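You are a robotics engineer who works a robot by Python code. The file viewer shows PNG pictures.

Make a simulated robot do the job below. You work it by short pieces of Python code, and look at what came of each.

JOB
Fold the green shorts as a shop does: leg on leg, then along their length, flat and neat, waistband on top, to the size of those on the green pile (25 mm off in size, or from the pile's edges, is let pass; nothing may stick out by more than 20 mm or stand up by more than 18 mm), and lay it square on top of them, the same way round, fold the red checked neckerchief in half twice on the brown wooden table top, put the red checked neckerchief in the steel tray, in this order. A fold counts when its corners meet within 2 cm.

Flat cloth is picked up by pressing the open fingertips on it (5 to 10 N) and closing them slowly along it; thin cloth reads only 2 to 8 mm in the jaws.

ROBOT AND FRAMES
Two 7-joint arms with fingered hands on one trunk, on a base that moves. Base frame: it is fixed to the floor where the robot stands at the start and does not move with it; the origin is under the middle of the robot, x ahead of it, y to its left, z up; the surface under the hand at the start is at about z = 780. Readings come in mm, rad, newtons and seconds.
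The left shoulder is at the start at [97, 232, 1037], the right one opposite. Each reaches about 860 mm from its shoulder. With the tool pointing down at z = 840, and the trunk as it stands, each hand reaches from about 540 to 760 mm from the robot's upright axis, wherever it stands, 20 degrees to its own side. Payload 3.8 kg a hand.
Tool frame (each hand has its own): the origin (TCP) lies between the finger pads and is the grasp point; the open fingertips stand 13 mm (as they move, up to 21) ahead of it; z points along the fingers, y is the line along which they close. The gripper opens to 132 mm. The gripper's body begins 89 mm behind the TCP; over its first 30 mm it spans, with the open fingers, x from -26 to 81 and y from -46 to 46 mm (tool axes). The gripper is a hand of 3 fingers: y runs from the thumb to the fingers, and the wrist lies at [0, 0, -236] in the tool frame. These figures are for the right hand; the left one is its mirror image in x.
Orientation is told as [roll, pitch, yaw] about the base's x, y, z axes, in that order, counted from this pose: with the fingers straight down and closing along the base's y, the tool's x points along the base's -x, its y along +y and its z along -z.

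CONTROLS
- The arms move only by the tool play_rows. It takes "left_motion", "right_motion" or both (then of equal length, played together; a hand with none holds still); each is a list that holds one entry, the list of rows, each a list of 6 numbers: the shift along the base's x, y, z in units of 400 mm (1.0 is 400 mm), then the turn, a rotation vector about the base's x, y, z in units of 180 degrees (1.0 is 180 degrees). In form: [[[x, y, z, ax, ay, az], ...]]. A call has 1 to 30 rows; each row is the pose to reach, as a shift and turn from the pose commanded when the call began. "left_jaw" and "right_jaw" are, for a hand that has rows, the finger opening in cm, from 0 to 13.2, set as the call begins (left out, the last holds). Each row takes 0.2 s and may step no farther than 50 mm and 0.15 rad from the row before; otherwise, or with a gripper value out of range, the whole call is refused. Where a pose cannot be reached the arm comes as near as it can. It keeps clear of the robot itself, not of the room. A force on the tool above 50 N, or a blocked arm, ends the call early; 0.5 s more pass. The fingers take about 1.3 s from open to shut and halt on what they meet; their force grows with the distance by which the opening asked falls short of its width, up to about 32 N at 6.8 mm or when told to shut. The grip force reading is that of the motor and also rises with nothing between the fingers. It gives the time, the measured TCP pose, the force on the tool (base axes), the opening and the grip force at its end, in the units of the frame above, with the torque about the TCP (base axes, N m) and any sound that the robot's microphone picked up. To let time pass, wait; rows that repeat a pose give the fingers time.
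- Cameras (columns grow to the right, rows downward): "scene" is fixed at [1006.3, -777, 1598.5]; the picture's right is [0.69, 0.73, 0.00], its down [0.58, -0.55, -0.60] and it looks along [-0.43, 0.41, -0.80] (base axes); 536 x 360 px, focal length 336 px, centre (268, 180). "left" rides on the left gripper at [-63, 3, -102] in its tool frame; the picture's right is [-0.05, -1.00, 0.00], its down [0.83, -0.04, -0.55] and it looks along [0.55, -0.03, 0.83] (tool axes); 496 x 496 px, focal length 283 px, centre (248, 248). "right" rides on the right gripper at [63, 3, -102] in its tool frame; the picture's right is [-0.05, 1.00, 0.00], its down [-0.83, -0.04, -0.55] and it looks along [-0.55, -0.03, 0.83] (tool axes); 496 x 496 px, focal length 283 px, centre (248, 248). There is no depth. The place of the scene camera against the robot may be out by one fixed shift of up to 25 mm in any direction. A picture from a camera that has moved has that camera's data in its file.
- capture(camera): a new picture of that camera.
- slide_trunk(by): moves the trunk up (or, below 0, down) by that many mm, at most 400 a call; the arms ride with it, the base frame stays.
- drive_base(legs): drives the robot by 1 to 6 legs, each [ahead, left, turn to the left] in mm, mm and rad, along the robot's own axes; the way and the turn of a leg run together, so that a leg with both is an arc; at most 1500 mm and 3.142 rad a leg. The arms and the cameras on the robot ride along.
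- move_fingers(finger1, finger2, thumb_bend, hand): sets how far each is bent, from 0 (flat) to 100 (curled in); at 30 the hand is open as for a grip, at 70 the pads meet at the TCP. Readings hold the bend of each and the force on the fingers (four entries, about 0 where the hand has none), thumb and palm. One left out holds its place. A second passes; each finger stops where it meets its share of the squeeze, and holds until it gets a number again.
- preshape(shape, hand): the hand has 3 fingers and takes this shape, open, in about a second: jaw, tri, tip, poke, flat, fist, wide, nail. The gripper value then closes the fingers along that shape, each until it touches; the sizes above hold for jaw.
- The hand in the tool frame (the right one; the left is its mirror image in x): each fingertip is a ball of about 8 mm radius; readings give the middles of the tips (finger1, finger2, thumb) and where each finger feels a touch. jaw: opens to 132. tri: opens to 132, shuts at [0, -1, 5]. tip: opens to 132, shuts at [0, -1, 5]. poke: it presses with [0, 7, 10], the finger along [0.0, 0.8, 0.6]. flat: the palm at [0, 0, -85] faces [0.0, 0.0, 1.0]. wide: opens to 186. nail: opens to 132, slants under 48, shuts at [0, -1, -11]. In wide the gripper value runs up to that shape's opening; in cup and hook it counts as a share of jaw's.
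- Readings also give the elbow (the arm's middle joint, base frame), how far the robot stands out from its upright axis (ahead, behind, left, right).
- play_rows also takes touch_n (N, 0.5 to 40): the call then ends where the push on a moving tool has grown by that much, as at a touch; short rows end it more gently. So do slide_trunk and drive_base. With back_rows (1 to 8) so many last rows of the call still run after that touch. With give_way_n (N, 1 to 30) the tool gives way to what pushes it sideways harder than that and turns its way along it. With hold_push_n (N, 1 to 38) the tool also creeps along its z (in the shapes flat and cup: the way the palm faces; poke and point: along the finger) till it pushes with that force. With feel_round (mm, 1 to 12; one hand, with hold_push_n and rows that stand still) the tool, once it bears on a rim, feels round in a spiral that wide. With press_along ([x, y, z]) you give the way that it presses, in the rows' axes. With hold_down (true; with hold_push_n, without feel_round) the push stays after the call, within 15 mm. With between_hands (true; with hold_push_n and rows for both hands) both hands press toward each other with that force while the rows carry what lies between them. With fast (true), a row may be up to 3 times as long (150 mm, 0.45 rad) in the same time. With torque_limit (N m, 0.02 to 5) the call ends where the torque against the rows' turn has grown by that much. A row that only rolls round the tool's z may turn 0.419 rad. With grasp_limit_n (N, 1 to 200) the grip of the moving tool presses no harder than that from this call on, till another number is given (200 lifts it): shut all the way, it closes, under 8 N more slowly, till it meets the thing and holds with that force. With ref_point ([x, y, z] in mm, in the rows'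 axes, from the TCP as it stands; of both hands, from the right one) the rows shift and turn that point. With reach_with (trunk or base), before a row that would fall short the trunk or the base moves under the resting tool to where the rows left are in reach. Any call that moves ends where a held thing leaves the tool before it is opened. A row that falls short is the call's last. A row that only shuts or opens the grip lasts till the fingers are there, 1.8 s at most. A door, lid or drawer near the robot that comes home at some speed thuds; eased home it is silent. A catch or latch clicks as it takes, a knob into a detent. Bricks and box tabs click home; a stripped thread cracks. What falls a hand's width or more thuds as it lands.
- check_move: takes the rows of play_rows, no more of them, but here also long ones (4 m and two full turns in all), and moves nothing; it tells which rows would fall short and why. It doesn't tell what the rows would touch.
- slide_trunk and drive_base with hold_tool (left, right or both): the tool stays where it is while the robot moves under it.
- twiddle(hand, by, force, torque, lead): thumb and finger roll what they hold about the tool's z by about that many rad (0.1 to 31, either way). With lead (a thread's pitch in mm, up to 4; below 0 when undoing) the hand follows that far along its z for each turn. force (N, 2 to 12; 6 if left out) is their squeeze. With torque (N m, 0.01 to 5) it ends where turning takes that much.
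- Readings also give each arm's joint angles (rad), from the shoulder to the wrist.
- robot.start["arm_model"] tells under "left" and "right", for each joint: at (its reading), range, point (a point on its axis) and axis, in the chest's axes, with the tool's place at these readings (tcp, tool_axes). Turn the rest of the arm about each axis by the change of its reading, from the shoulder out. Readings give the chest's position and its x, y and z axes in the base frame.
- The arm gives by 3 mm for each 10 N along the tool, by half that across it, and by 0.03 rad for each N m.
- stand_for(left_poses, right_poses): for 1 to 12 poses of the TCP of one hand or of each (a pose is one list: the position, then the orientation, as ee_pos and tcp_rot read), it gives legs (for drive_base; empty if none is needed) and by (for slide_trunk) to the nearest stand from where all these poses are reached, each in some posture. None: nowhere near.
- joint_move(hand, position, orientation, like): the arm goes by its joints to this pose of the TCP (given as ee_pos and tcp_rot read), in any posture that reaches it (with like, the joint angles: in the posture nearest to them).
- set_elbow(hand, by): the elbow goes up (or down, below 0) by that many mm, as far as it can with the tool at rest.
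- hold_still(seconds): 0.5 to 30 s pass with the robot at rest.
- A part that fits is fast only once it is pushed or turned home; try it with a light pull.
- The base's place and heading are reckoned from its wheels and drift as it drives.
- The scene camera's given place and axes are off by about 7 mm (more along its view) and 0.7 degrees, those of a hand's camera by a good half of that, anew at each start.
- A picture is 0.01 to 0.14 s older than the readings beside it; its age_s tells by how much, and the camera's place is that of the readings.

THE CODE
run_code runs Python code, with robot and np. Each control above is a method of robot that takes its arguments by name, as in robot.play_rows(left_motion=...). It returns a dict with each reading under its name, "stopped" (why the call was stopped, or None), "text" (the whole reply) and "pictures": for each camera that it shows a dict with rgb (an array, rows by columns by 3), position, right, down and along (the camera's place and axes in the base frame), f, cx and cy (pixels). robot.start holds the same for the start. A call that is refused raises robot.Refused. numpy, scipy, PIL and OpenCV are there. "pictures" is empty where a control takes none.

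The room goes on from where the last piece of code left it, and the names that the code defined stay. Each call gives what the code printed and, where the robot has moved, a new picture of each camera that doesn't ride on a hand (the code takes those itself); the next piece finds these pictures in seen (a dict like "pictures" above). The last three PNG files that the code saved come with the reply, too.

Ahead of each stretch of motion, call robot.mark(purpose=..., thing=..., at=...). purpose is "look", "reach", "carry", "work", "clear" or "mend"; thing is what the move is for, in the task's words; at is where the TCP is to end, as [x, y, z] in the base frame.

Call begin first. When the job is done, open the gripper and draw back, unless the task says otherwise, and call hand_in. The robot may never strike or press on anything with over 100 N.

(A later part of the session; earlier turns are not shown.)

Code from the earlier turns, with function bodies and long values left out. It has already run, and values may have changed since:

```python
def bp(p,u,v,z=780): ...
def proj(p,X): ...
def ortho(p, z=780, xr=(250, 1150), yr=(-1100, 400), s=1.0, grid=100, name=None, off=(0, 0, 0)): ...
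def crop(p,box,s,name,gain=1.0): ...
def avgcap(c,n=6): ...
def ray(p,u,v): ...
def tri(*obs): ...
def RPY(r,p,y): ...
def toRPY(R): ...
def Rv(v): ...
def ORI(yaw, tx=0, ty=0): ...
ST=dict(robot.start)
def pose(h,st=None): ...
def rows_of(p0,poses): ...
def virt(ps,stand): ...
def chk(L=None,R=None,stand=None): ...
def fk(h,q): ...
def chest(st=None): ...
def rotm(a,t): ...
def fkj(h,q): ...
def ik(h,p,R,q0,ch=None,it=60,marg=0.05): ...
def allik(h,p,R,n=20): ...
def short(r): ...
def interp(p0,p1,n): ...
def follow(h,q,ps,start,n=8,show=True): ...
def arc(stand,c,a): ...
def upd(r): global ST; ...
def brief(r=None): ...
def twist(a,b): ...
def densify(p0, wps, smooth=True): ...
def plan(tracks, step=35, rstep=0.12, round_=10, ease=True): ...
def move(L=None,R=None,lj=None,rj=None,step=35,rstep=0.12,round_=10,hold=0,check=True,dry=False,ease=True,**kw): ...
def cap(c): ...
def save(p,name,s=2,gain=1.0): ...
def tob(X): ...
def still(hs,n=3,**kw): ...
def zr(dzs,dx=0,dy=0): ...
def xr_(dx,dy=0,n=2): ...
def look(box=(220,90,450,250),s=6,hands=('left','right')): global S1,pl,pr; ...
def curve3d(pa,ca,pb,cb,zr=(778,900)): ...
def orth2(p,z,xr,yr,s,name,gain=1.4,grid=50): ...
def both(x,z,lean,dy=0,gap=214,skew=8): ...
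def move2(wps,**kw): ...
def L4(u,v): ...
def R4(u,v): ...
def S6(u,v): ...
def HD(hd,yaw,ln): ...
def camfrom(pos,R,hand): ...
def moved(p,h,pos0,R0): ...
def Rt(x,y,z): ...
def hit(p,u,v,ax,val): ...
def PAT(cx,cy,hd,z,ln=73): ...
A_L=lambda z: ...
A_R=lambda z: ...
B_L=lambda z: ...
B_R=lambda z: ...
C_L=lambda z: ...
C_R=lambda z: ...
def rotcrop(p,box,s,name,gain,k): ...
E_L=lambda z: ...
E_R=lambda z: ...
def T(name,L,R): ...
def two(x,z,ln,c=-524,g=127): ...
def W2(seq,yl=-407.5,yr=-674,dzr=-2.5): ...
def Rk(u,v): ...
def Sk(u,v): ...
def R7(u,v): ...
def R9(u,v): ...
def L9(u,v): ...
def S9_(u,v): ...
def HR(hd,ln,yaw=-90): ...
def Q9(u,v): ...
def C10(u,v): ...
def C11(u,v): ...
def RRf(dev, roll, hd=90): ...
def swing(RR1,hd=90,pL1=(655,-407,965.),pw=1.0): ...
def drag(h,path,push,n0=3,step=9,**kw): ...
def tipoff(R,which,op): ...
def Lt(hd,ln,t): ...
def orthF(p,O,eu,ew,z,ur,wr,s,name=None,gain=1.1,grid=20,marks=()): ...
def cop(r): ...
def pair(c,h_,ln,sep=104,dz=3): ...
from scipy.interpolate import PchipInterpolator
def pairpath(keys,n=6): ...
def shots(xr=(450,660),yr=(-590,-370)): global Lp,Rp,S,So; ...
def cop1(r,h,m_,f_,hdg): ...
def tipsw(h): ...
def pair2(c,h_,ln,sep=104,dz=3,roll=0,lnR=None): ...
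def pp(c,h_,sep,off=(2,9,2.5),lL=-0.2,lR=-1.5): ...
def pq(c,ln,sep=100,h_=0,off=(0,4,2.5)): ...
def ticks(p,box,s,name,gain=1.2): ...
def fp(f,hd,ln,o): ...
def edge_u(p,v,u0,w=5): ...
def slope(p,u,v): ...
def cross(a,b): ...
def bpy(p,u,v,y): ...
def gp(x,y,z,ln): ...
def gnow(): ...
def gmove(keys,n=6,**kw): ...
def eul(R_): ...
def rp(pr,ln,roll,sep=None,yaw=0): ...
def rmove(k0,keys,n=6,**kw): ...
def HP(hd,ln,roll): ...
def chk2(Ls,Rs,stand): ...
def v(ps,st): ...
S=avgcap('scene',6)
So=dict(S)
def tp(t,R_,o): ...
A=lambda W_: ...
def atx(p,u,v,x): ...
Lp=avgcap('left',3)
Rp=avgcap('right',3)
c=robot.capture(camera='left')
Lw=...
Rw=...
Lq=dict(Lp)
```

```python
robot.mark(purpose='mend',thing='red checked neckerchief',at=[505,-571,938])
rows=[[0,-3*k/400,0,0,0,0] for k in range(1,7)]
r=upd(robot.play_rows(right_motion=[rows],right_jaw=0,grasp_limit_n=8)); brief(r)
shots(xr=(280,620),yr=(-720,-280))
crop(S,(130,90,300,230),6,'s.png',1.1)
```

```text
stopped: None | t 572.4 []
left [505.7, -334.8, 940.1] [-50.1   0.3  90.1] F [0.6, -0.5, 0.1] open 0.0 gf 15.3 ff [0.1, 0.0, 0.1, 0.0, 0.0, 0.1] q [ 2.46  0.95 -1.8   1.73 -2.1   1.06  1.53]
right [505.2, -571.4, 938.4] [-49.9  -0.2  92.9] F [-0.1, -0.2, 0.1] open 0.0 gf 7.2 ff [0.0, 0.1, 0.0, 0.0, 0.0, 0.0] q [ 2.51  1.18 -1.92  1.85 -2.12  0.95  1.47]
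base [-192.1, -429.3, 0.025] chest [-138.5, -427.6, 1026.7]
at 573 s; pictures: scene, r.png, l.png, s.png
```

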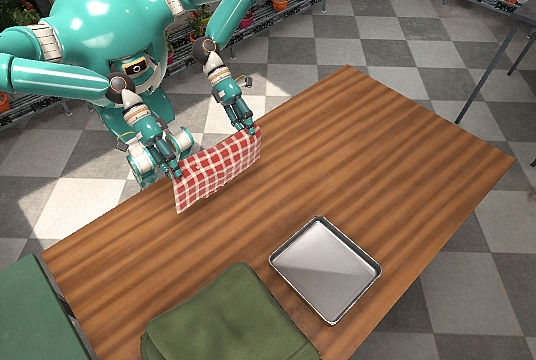

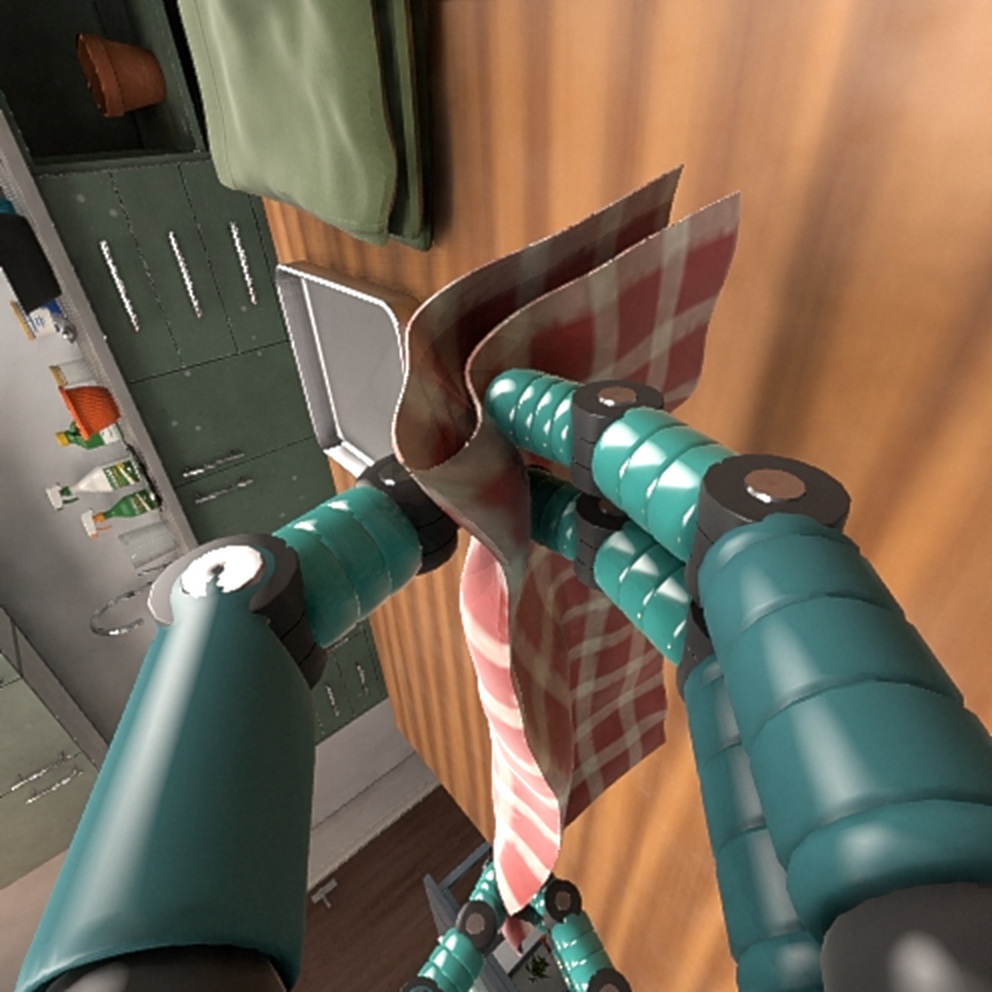

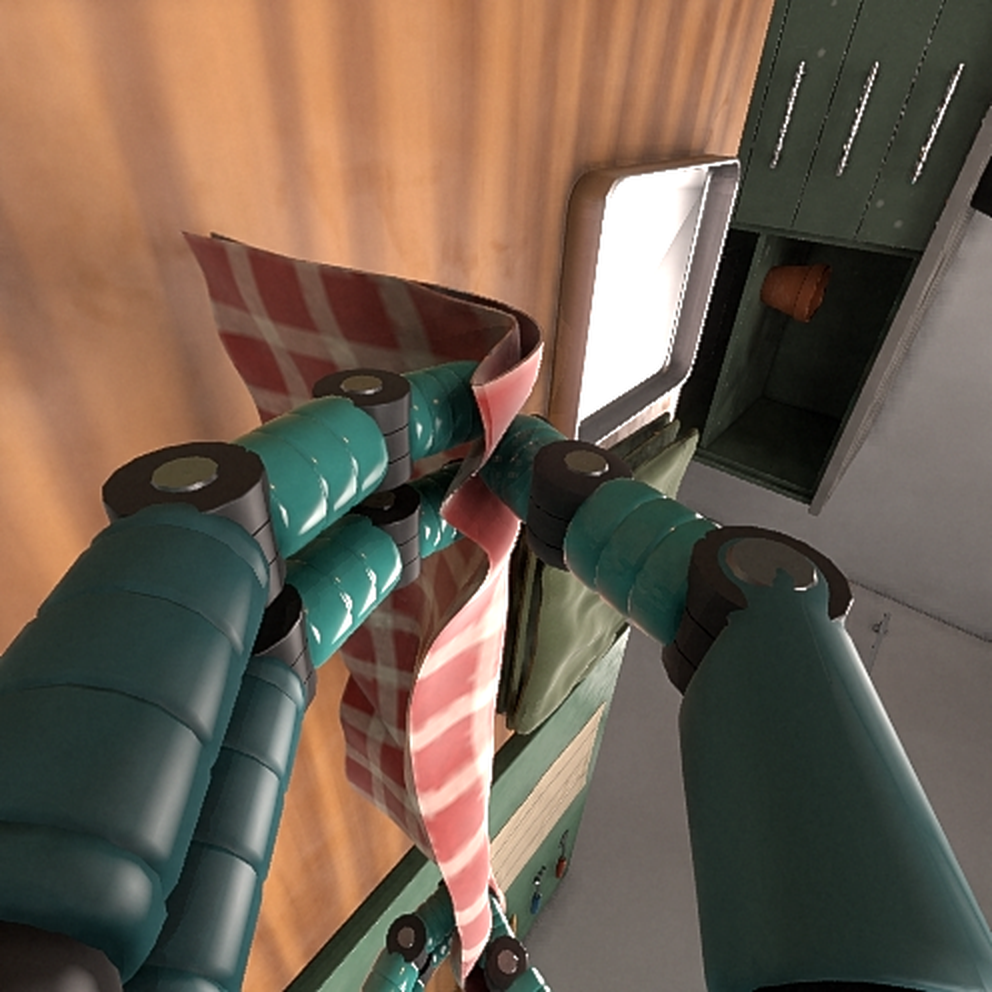

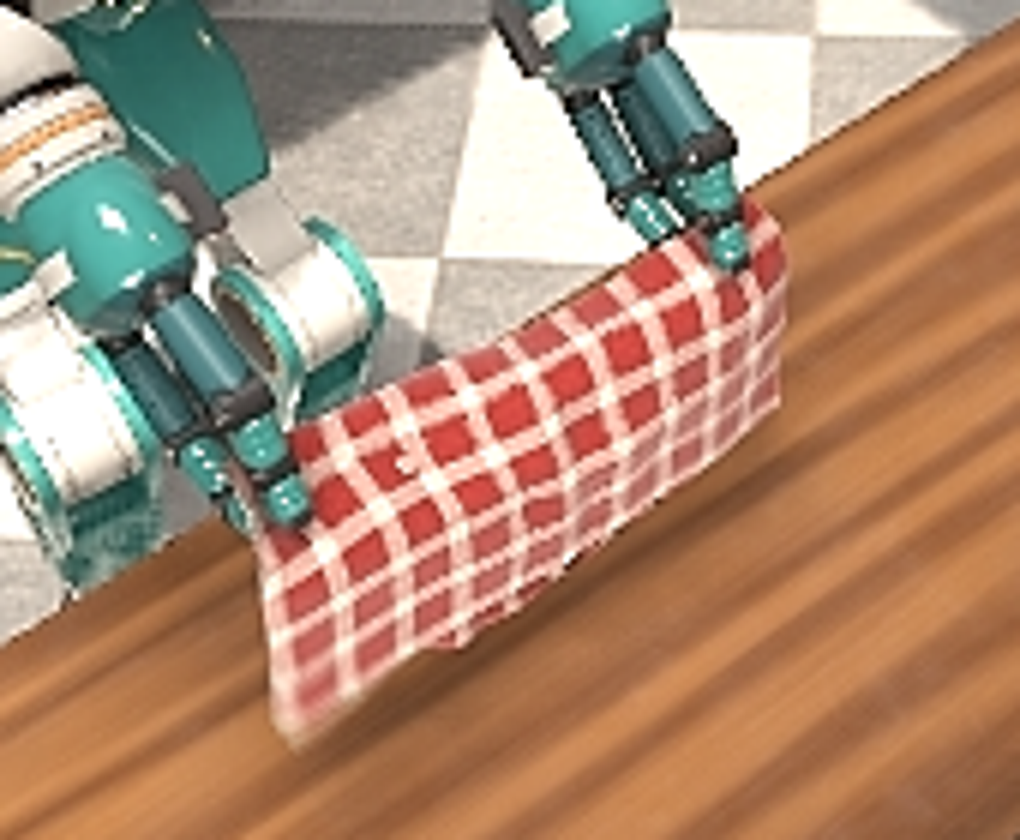

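```python
shots(xr=(280,620),yr=(-720,-280))
crop(S,(160,110,280,230),8,'s.png',1.1)
ticks(Rp,(170,50,400,450),3,'a.png',1.5)
ticks(Lp,(70,90,290,470),3,'b.png',1.5)
```

```text
at 573 s; pictures: s.png, a.png, b.png
```

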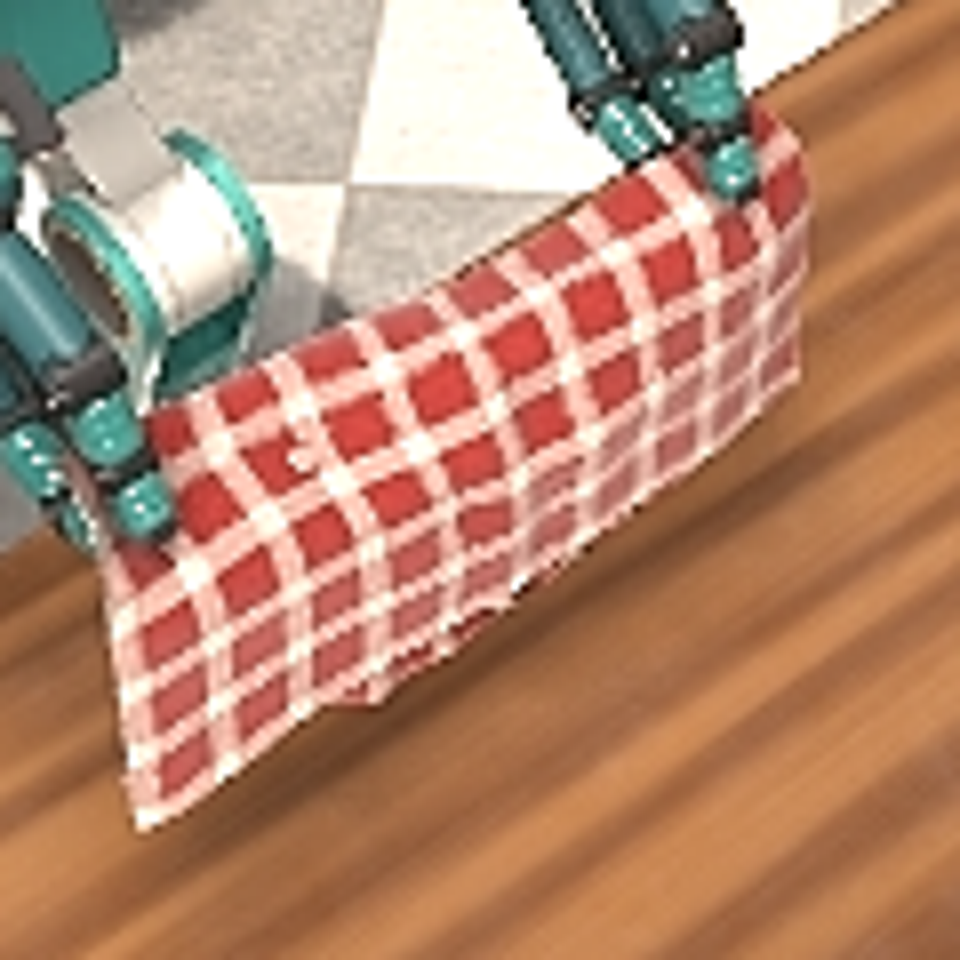

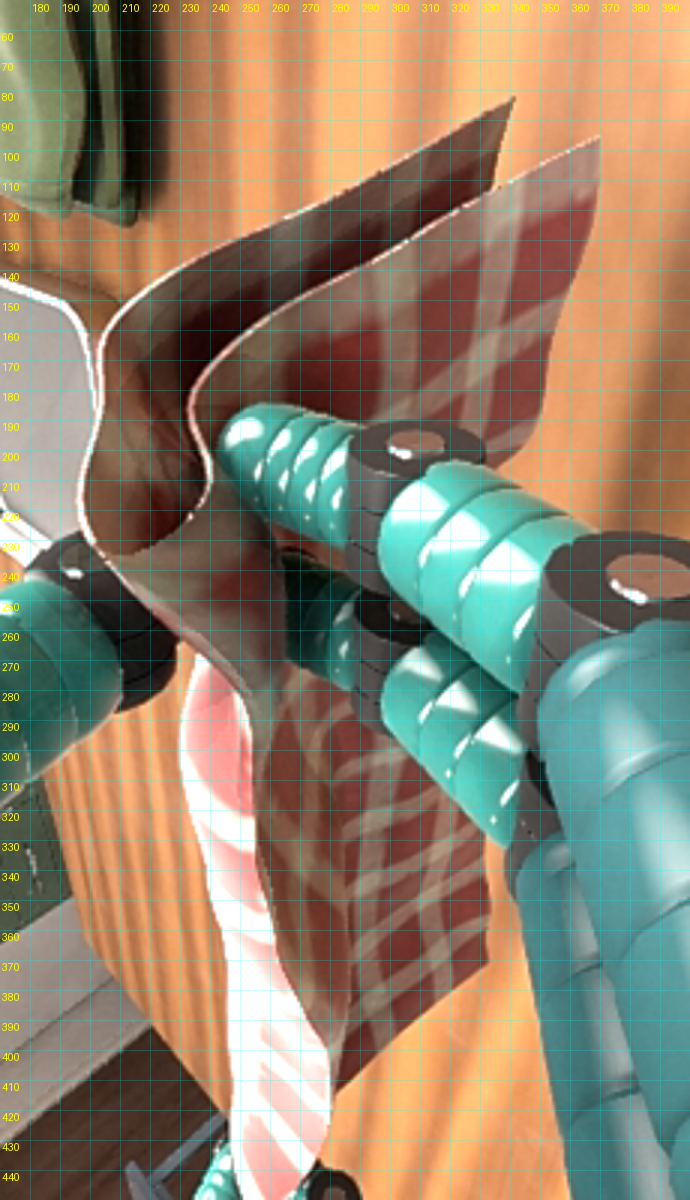

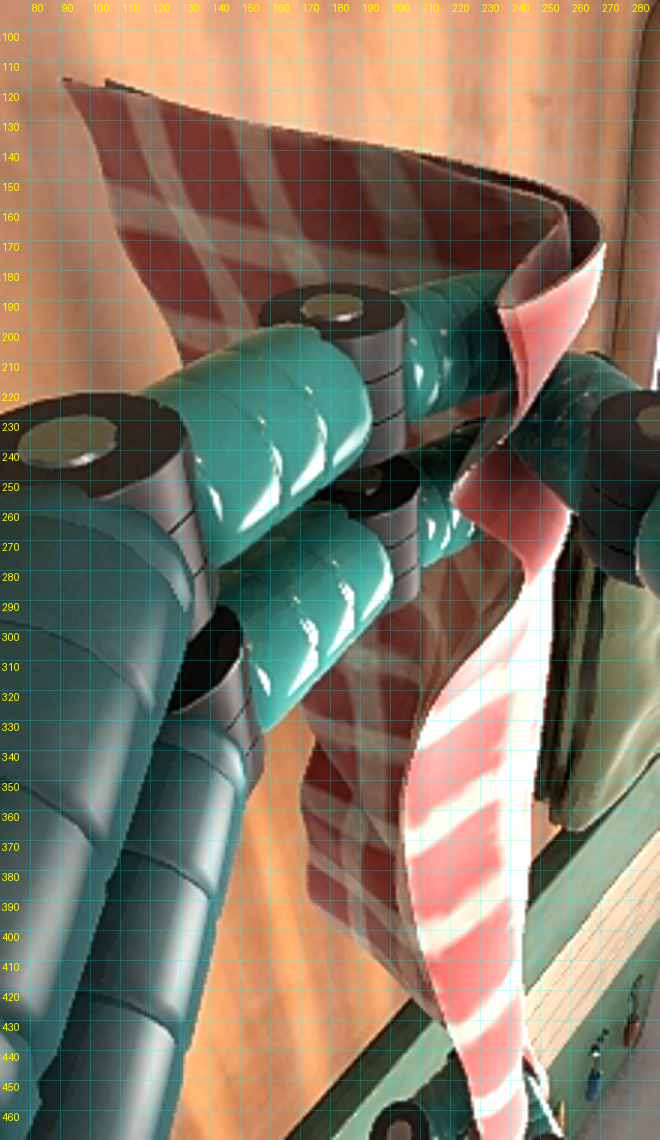

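```python
for cx,cy in [(430,-457),(440,-457),(450,-457),(440,-430),(450,-430),(440,-400)]:
    Ls=[];Rs=[]
    for h_,z,dx in [(-10,900,-20),(-45,880,0),(-90,860,0),(-90,790,0)]:
        a,b=pp((cx+dx,cy,z),h_,100); Ls.append(a);Rs.append(b)
    c=chk(L=Ls,R=Rs); print(cx,cy,short(c)[:330])
```

```text
430 -457 left hand would fall short: row 3, 4 (row 3: the arm would meet the other arm; short by 19.0 mm and 0.367 rad; the last pose is in reach with the trunk moved by -100.0 mm; with reach_with the robot looks for a place from which the rows are in reach)
right hand would fall short: row 3 (row 3: the arm would meet the other arm; sho
440 -457 left hand would fall short: row 3, 4 (row 3: the arm is stretched; short by 37.0 mm and 0.663 rad; no clear posture reaches the last pose from here; it does with the base 100.0 mm ahead and 0.0 to the left; it does with the tool turned by [0.0, -0.524, 0.0] rad about the base axes; with reach_with the robot looks for a place fro
450 -457 left hand would fall short: row 2, 3, 4 (row 2: the arm is stretched; short by 9.0 mm and 0.087 rad; no clear posture reaches the last pose from here; it does with the base 100.0 mm ahead and 0.0 to the left; it does with the tool turned by [0.0, -0.524, 0.0] rad about the base axes; with reach_with the robot looks for a place f
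440 -430 left hand would fall short: row 3, 4 (row 3: the arm would meet the other arm; short by 20.0 mm and 0.367 rad; the last pose is in reach with the trunk moved by -100.0 mm; with reach_with the robot looks for a place from which the rows are in reach)
right hand would fall short: row 3 (row 3: the arm would meet the other arm; sho
450 -430 left hand would fall short: row 3, 4 (row 3: the arm is stretched; short by 37.0 mm and 0.663 rad; no clear posture reaches the last pose from here; it does with the base 100.0 mm ahead and 0.0 to the left; it does with the tool turned by [0.0, -0.524, 0.0] rad about the base axes; with reach_with the robot looks for a place fro
440 -400 left hand would fall short: row 3 (row 3: the arm would meet the other arm; short by 13.0 mm and 0.244 rad; another posture of the arm reaches the last pose; with reach_with the robot looks for a place from which the rows are in reach)
right hand would fall short: row 3 (row 3: the arm would meet the other arm; short by 11.0 mm
at 573 s; pictures: scene
```

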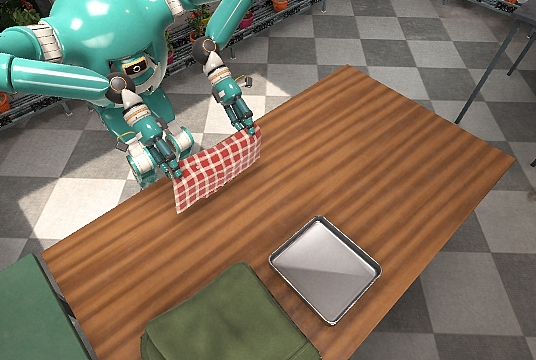

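```python
def test(cx,cy,hf,stand=None,sep=100):
    Ls=[];Rs=[]
    for h_,z,dx in [(0,880,-30),(hf*0.33,870,-15),(hf*0.66,860,0),(hf,850,0),(hf,790,0),(hf,900,0),(hf*0.66,935,10),(hf*0.33,940,30),(0,940,50)]:
        a,b=pp((cx+dx,cy,z),h_,sep); Ls.append(a);Rs.append(b)
    c=chk(L=Ls,R=Rs,stand=stand); t=short(c); print(cx,cy,hf,stand,'OK' if 'every row' in t else ' | '.join(l[:120] for l in t.split('\n')))
for cx,cy,hf in [(425,-440,-90),(425,-400,-90),(425,-370,-90),(460,-440,-70),(470,-440,-60),(480,-440,-60),(490,-440,-50)]: test(cx,cy,hf)
for st in [(-140,-429,0.025),(-100,-429,0.025),(-60,-429,0.025)]:
    test(440,-450,-90,st);test(440,-420,-90,st)
```

```text
425 -440 -90 None left hand would fall short: row 6, 7, 8, 9 (row 6: the arm is stretched; short by 49.0 mm and 0.0 rad; another posture o
425 -400 -90 None left hand would fall short: row 4 (row 4: the arm would meet the other arm; short by 4.0 mm and 0.07 rad; another postur | right hand would fall short: row 4 (row 4: the arm would meet the other arm; short by 4.0 mm and 0.07 rad; another postu
425 -370 -90 None left hand would fall short: row 4 (row 4: the arm would meet the other arm; short by 4.0 mm and 0.07 rad; another postur | right hand would fall short: row 4, 9 (row 4: the arm would meet the other arm; short by 4.0 mm and 0.07 rad; no clear p
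460 -440 -70 None left hand would fall short: row 3, 4, 5, 6, 7, 8, 9 (row 3: the arm is stretched; short by 11.0 mm and 0.122 rad; no cle | right hand would fall short: row 9 (row 9: the arm is stretched; short by 19.0 mm and 0.192 rad; no clear posture reache
470 -440 -60 None left hand would fall short: row 3, 4, 5, 6, 7, 8, 9 (row 3: the arm is stretched; short by 15.0 mm and 0.157 rad; no cle | right hand would fall short: row 9 (row 9: the arm is stretched; short by 29.0 mm and 0.279 rad; no clear posture reache
480 -440 -60 None left hand would fall short: row 3, 4, 5, 6, 7, 8, 9 (row 3: the arm is stretched; short by 27.0 mm and 0.279 rad; no cle | right hand would fall short: row 9 (row 9: the arm is stretched; short by 39.0 mm and 0.367 rad; no clear posture reache
490 -440 -50 None left hand would fall short: row 3, 4, 5, 6, 7, 8, 9 (row 3: the arm is stretched; short by 32.0 mm and 0.297 rad; no cle | right hand would fall short: row 8, 9 (row 8: the arm is stretched; short by 14.0 mm and 0.105 rad; no clear posture rea
440 -450 -90 (-140, -429, 0.025) OK
440 -420 -90 (-140, -429, 0.025) OK
440 -450 -90 (-100, -429, 0.025) OK
440 -420 -90 (-100, -429, 0.025) OK
440 -450 -90 (-60, -429, 0.025) OK
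440 -420 -90 (-60, -429, 0.025) OK
at 573 s; pictures: scene
```

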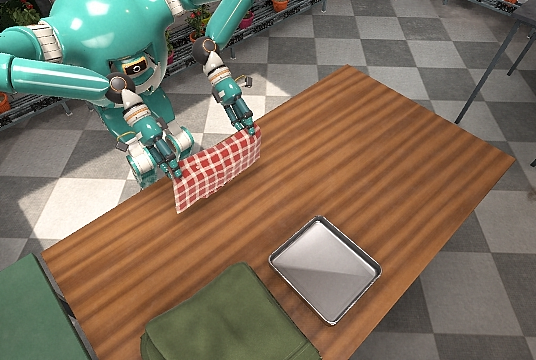

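```python
def test2(cx,cy,stand,ye):
    Ls=[];Rs=[]
    for h_,z,dx in [(0,880,-30),(-30,870,-15),(-60,860,0),(-90,850,0),(-90,790,0),(-90,880,0),(-60,925,10),(-30,940,30),(0,940,50)]:
        a,b=pp((cx+dx,cy,z),h_,100); Ls.append(a);Rs.append(b)
    for x,z,ln in [(510,940,30),(510,920,50),(466,895,56),(415,874,58),(368,830,61),(336,794,62),(298,780,64),(345,768,66),(335,808,66)]:
        a,b=pq((x,ye,z),ln,100); Ls.append(a);Rs.append(b)
    c=chk(L=Ls,R=Rs,stand=stand); t=short(c); print(cx,cy,stand,ye,'OK' if 'every row' in t else ' | '.join(l[:130] for l in t.split('\n')))
for bx in (-175,-160,-145,-130):
    for cx in (425,440):
        test2(cx,-440,(bx,-429,0.025),-420)
```

```text
425 -440 (-175, -429, 0.025) -420 left hand would fall short: row 4, 5 (row 4: the arm would meet the other arm; short by 3.0 mm and 0.052 rad; another posture of t | right hand would fall short: row 6 (row 6: the arm would meet the other arm; short by 67.0 mm and 0.0 rad; another posture of the 
440 -440 (-175, -429, 0.025) -420 left hand would fall short: row 4, 6, 7, 8 (row 4: the arm would meet the other arm; short by 10.0 mm and 0.192 rad; another postu | right hand would fall short: row 4 (row 4: the arm would meet the other arm; short by 4.0 mm and 0.07 rad; another posture of the 
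425 -440 (-160, -429, 0.025) -420 OK
440 -440 (-160, -429, 0.025) -420 left hand would fall short: row 4, 5 (row 4: the arm would meet the other arm; short by 3.0 mm and 0.052 rad; another posture of t | right hand would fall short: row 6 (row 6: the arm would meet the other arm; short by 67.0 mm and 0.0 rad; another posture of the 
425 -440 (-145, -429, 0.025) -420 OK
440 -440 (-145, -429, 0.025) -420 OK
425 -440 (-130, -429, 0.025) -420 OK
440 -440 (-130, -429, 0.025) -420 OK
at 573 s; pictures: scene
```

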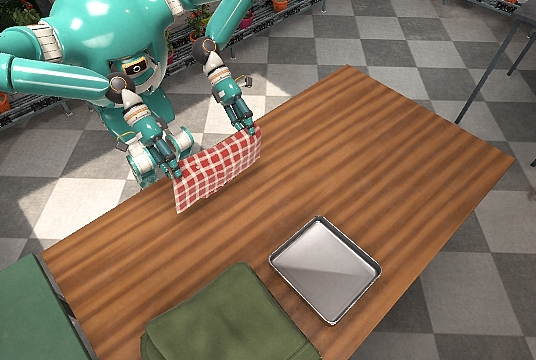

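```python
K=np.array([[505.5,940,50,0,236.5,0],[540,938,52,0,240,0.6],[546,926,53,0,242,1],[529,911,54,0,243,1],[505,905,55,0.05,243,1],[480,897,55,0.15,243,1],[454,884,55,0.3,243,1],[429,864,54,0.55,243,1],[406,841,53,0.8,243,1],[388,823,52,0.95,243,1],[376,812,51,1,243,1]])
f=PchipInterpolator(np.arange(len(K)),K); ks=f(np.linspace(0,len(K)-1,41)[1:])
Lw=[(np.array([x,-452+sep/2,z]),HD(0,90,ln)) for x,z,ln,s,sep,g in ks]
Rw=[(np.array([x+14*s,-453-sep/2,z-2.2-15*g*(1-s)]),HD(3,90,ln)) for x,z,ln,s,sep,g in ks]
robot.mark(purpose='work',thing='red checked neckerchief',at=[383,-452,811])
r=move(L=Lw,R=Rw,step=12,round_=0,lj=0,rj=0,grasp_limit_n=15)
shots(xr=(320,580),yr=(-640,-270))
crop(S,(150,110,290,230),7,'s.png',1.1)
```

```text
stopped: None | t 578.6 []
left [375.9, -331.0, 811.7] [-51.    0.   89.7] F [0.8, -3.1, 0.0] open 0.0 gf 15.0 ff [0.1, 0.0, 0.1, 0.1, 0.0, 0.0] q [ 2.27  0.96 -1.9   2.22 -2.54  1.33  2.04]
right [389.9, -573.5, 809.6] [-50.8   0.1  93.3] F [-0.3, 2.6, 0.2] open 0.0 gf 15.1 ff [0.0, 0.0, 0.0, 0.0, 0.0, 0.0] q [ 2.27  1.2  -1.98  2.29 -2.64  1.19  1.96]
base [-192.1, -429.3, 0.025] chest [-138.2, -427.7, 1025.4]
at 579 s; pictures: scene, r.png, l.png, s.png
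```

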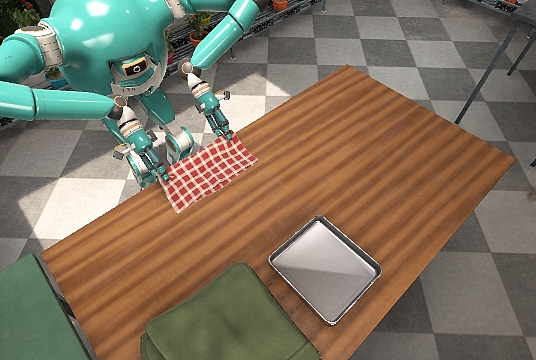

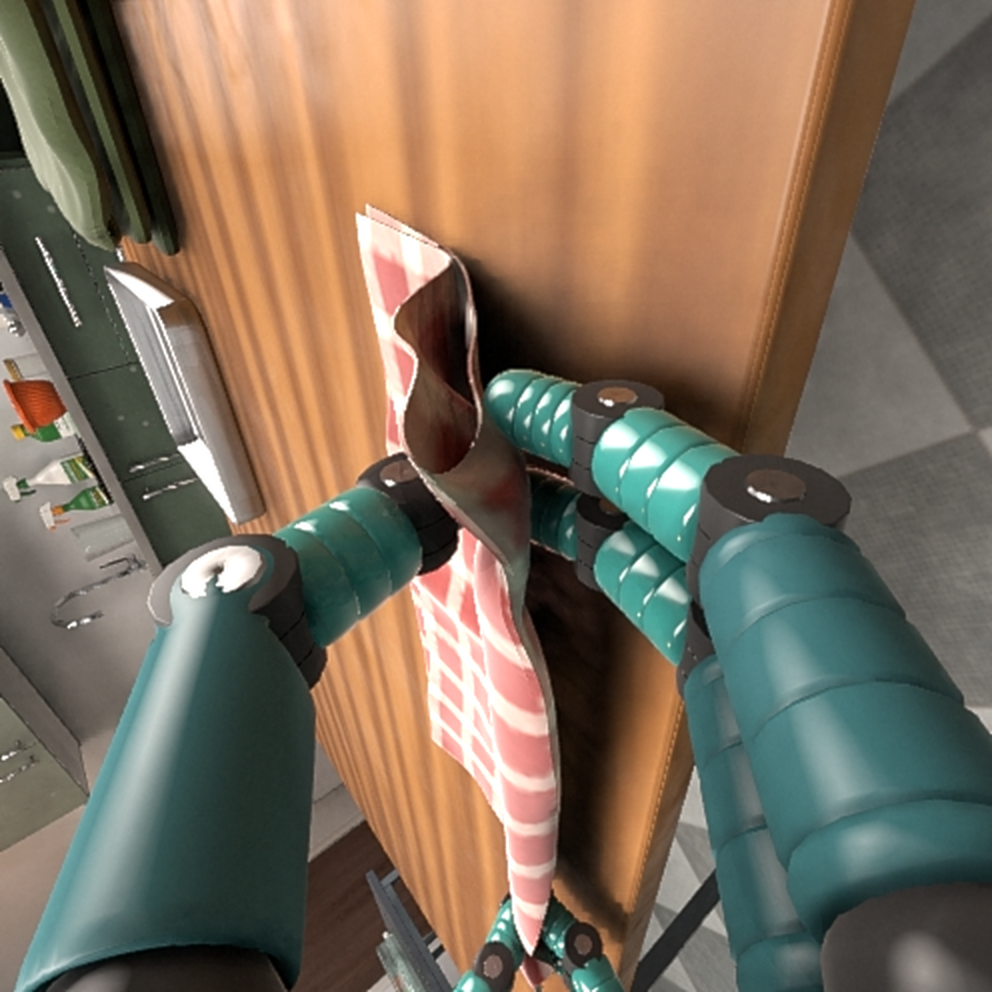

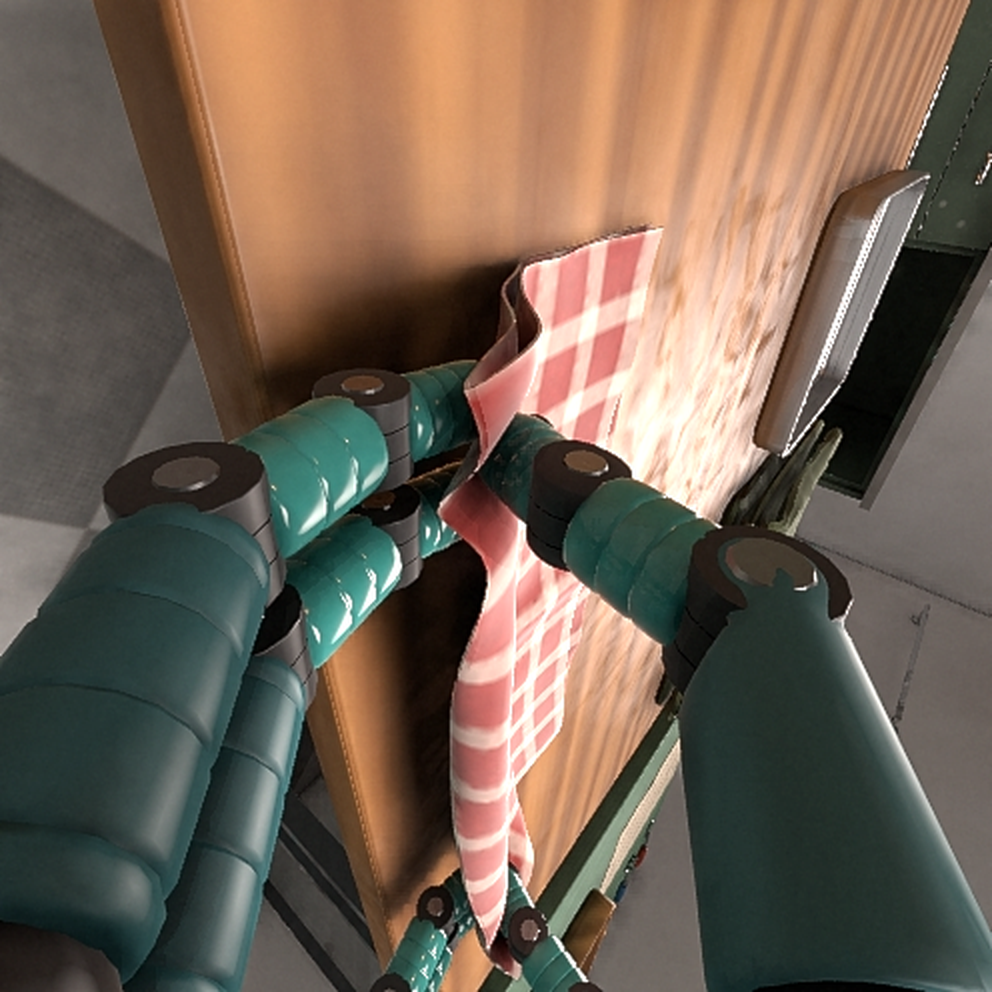

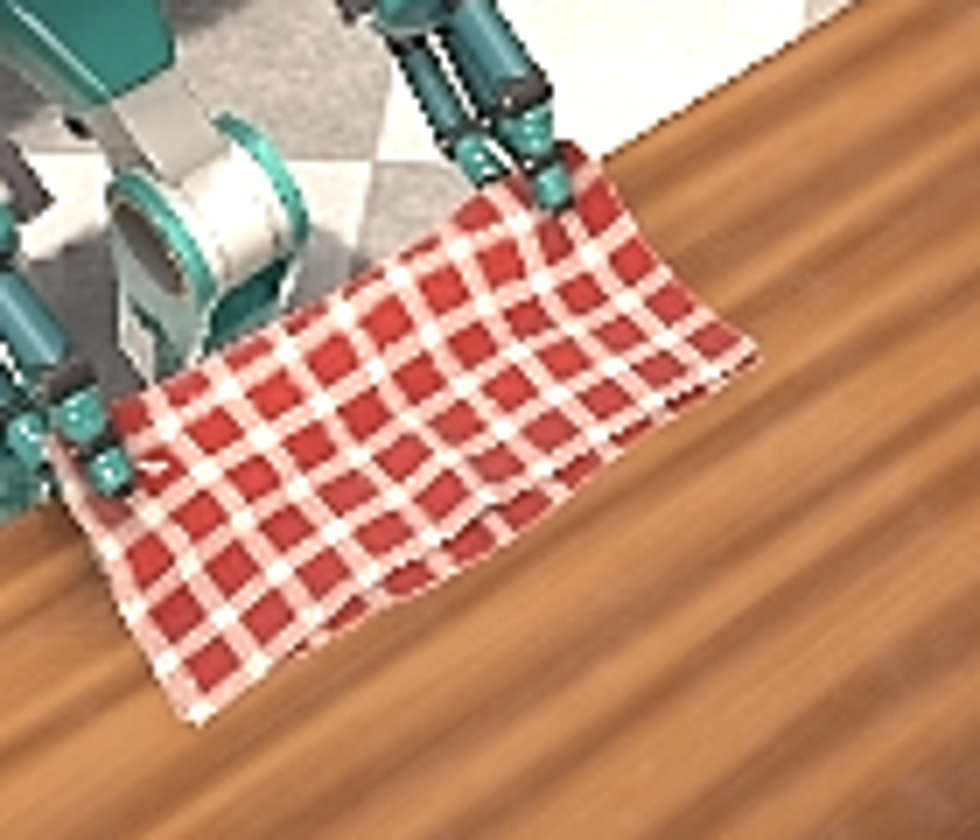

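```python
orth2(So,783,(320,560),(-640,-270),3,'s.png',1.1,20)
ticks(Rp,(160,90,300,490),3,'a.png',1.0)
ticks(Lp,(200,100,350,490),3,'b.png',1.0)
```

```text
at 579 s; pictures: s.png, a.png, b.png
```

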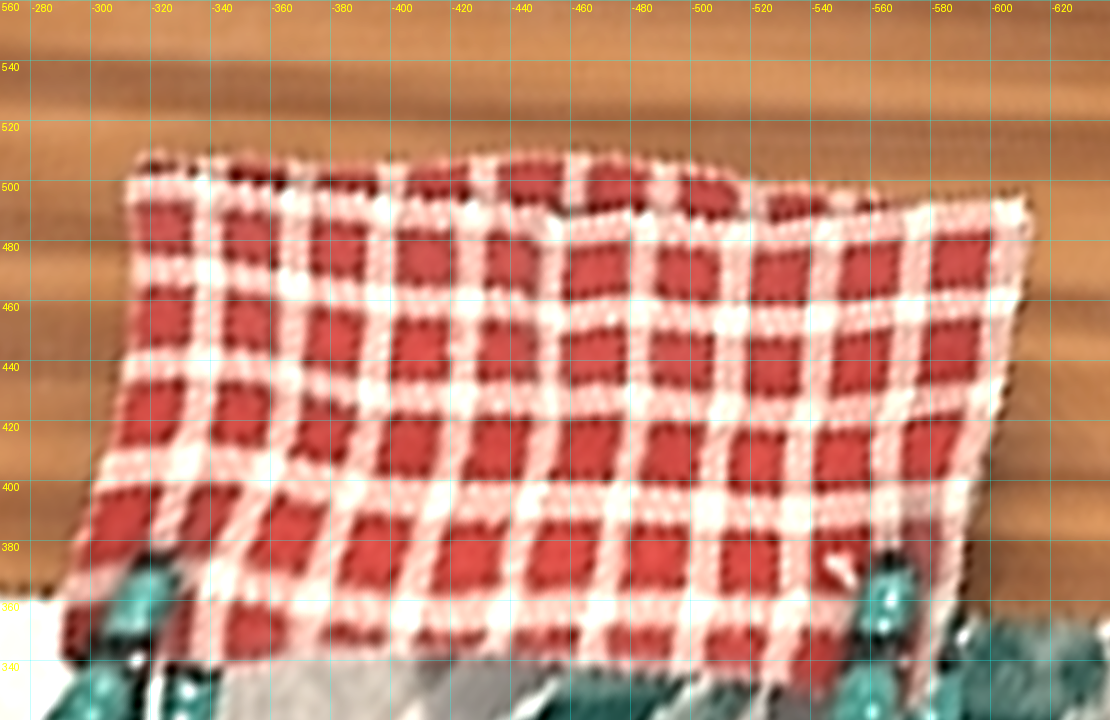

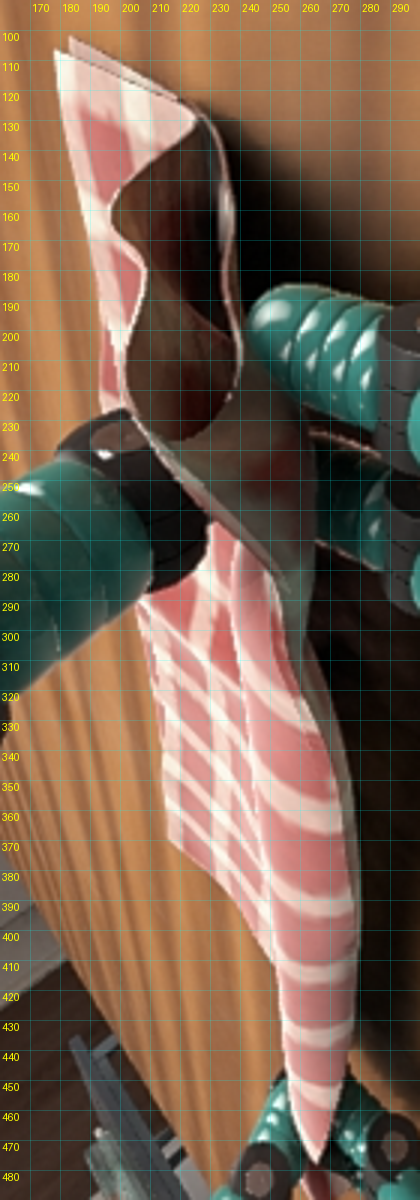

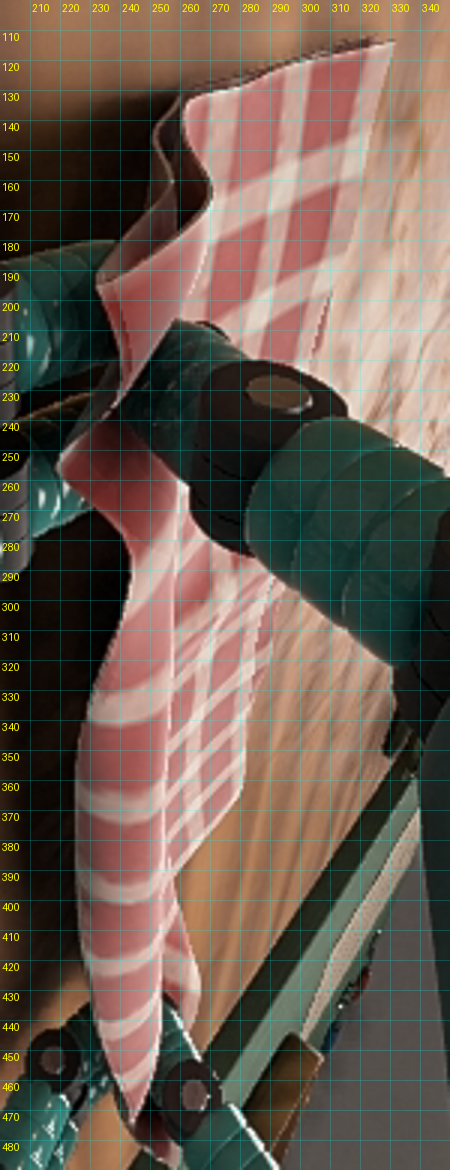

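```python
K=np.array([[376,812,51,1,243,1],[388,835,50,0.9,237,1],[420,875,47,0.6,232,1],[475,915,44,0.2,230,1],[535,935,43,0,230,1]])
def strip(K,n=30):
    f=PchipInterpolator(np.arange(len(K)),K); ks=f(np.linspace(0,len(K)-1,n+1)[1:])
    Lw=[(np.array([x,-452+sep/2,z]),HD(0,90,ln)) for x,z,ln,s,sep,g in ks]
    Rw=[(np.array([x+14*s,-453-sep/2,z-2.2-15*g*(1-s)]),HD(3,90,ln)) for x,z,ln,s,sep,g in ks]
    return Lw,Rw
Lw,Rw=strip(K)
robot.mark(purpose='mend',thing='red checked neckerchief',at=[535,-452,927])
r=move(L=Lw,R=Rw,step=16,round_=0)
import time; time.sleep(1.0)
shots(xr=(320,580),yr=(-640,-270))
crop(S,(160,110,300,240),7,'s.png',1.1)
```

```text
stopped: None | t 582.2 []
left [535.0, -336.3, 935.3] [-43.2  -0.4  90. ] F [0.7, -0.5, 0.1] open 0.0 gf 14.3 ff [0.1, 0.0, 0.1, 0.0, 0.1, 0.0] q [ 2.44  0.87 -1.78  1.48 -1.88  1.03  1.27]
right [534.3, -568.2, 918.2] [-43.    0.   92.7] F [-0.2, -0.1, 0.3] open 0.0 gf 15.2 ff [0.0, 0.0, 0.1, 0.1, 0.0, 0.0] q [ 2.46  1.08 -1.89  1.62 -1.9   0.92  1.24]
base [-192.1, -429.3, 0.025] chest [-138.4, -427.6, 1026.4]
at 584 s; pictures: scene, r.png, l.png, s.png
```

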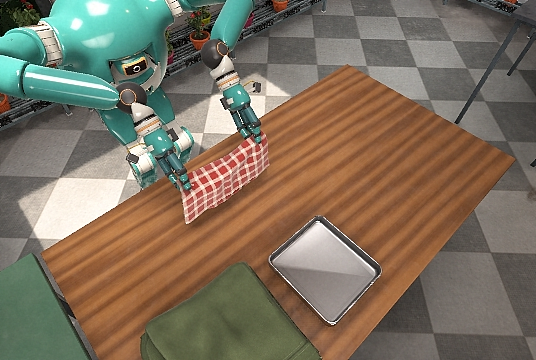

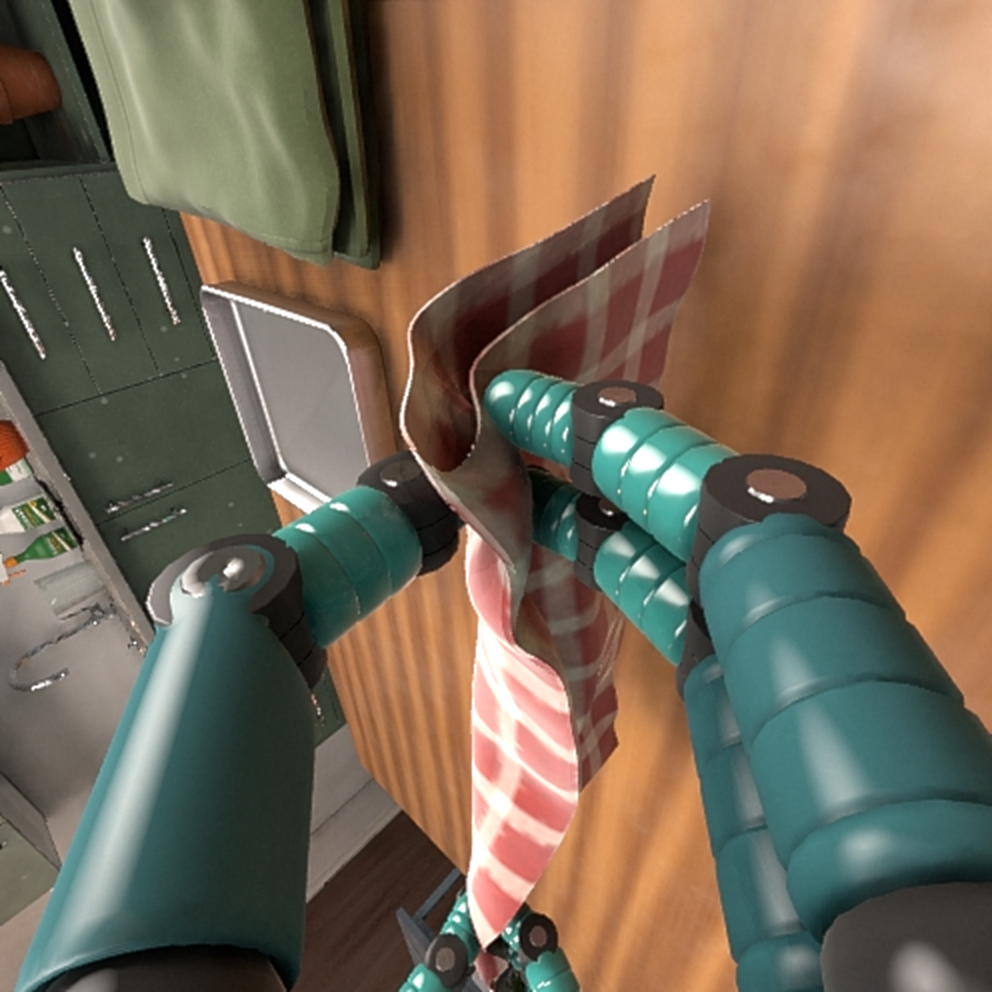

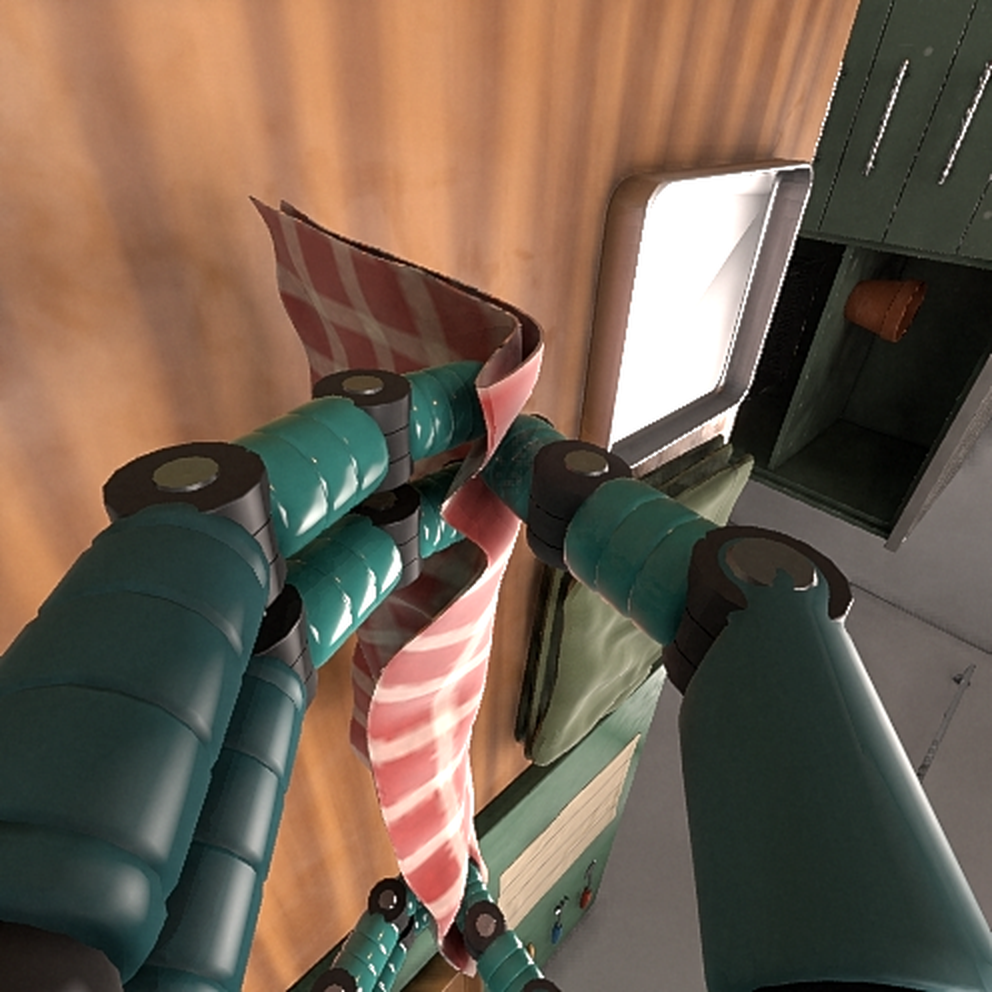

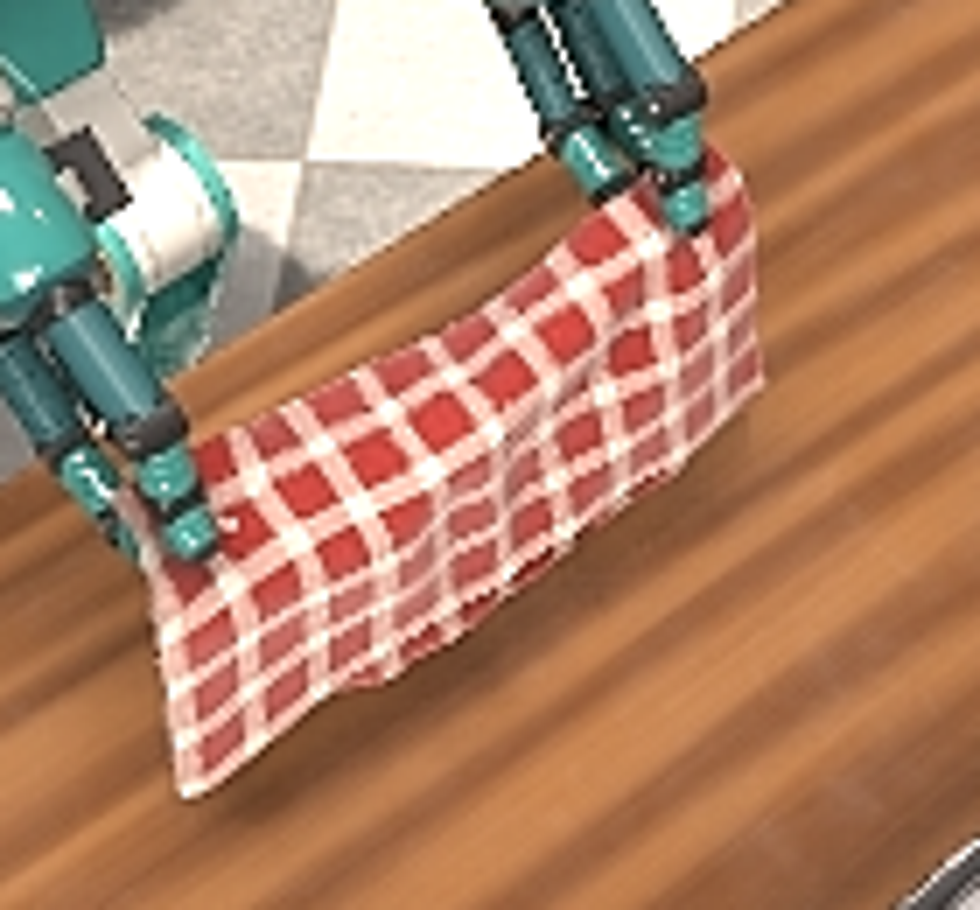

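```python
K=np.array([[535,935,43,0,230,1],[538,922,46,0,230,1],[526,909,49,0,230,1],[503,903,51,0.05,230,1],[479,895,52,0.15,230,1],[454,882,52,0.3,230,1],[429,862,52,0.55,230,1],[406,839,52,0.8,231,1],[388,820,51,0.95,232,1],[376,808,50,1,232,1]])
Lw,Rw=strip(K,40)
robot.mark(purpose='work',thing='red checked neckerchief',at=[383,-452,807])
r=move(L=Lw,R=Rw,step=11,round_=0)
shots(xr=(320,580),yr=(-640,-270))
orth2(So,783,(320,560),(-640,-270),3,'s.png',1.1,20)
```

```text
stopped: None | t 588.4 []
left [376.2, -336.3, 807.6] [-50.    0.2  90. ] F [0.9, -0.4, 0.2] open 0.0 gf 14.8 ff [0.0, 0.0, 0.0, 0.0, 0.0, 0.1] q [ 2.27  0.93 -1.89  2.2  -2.52  1.33  2.04]
right [390.8, -569.1, 805.8] [-49.9   0.2  93.3] F [-0.2, 0.1, 0.2] open 0.0 gf 15.2 ff [0.0, 0.0, 0.1, 0.1, 0.1, 0.0] q [ 2.25  1.18 -1.97  2.27 -2.62  1.19  1.95]
base [-192.1, -429.3, 0.025] chest [-138.7, -427.4, 1027.1]
at 590 s; pictures: scene, r.png, l.png, s.png
```

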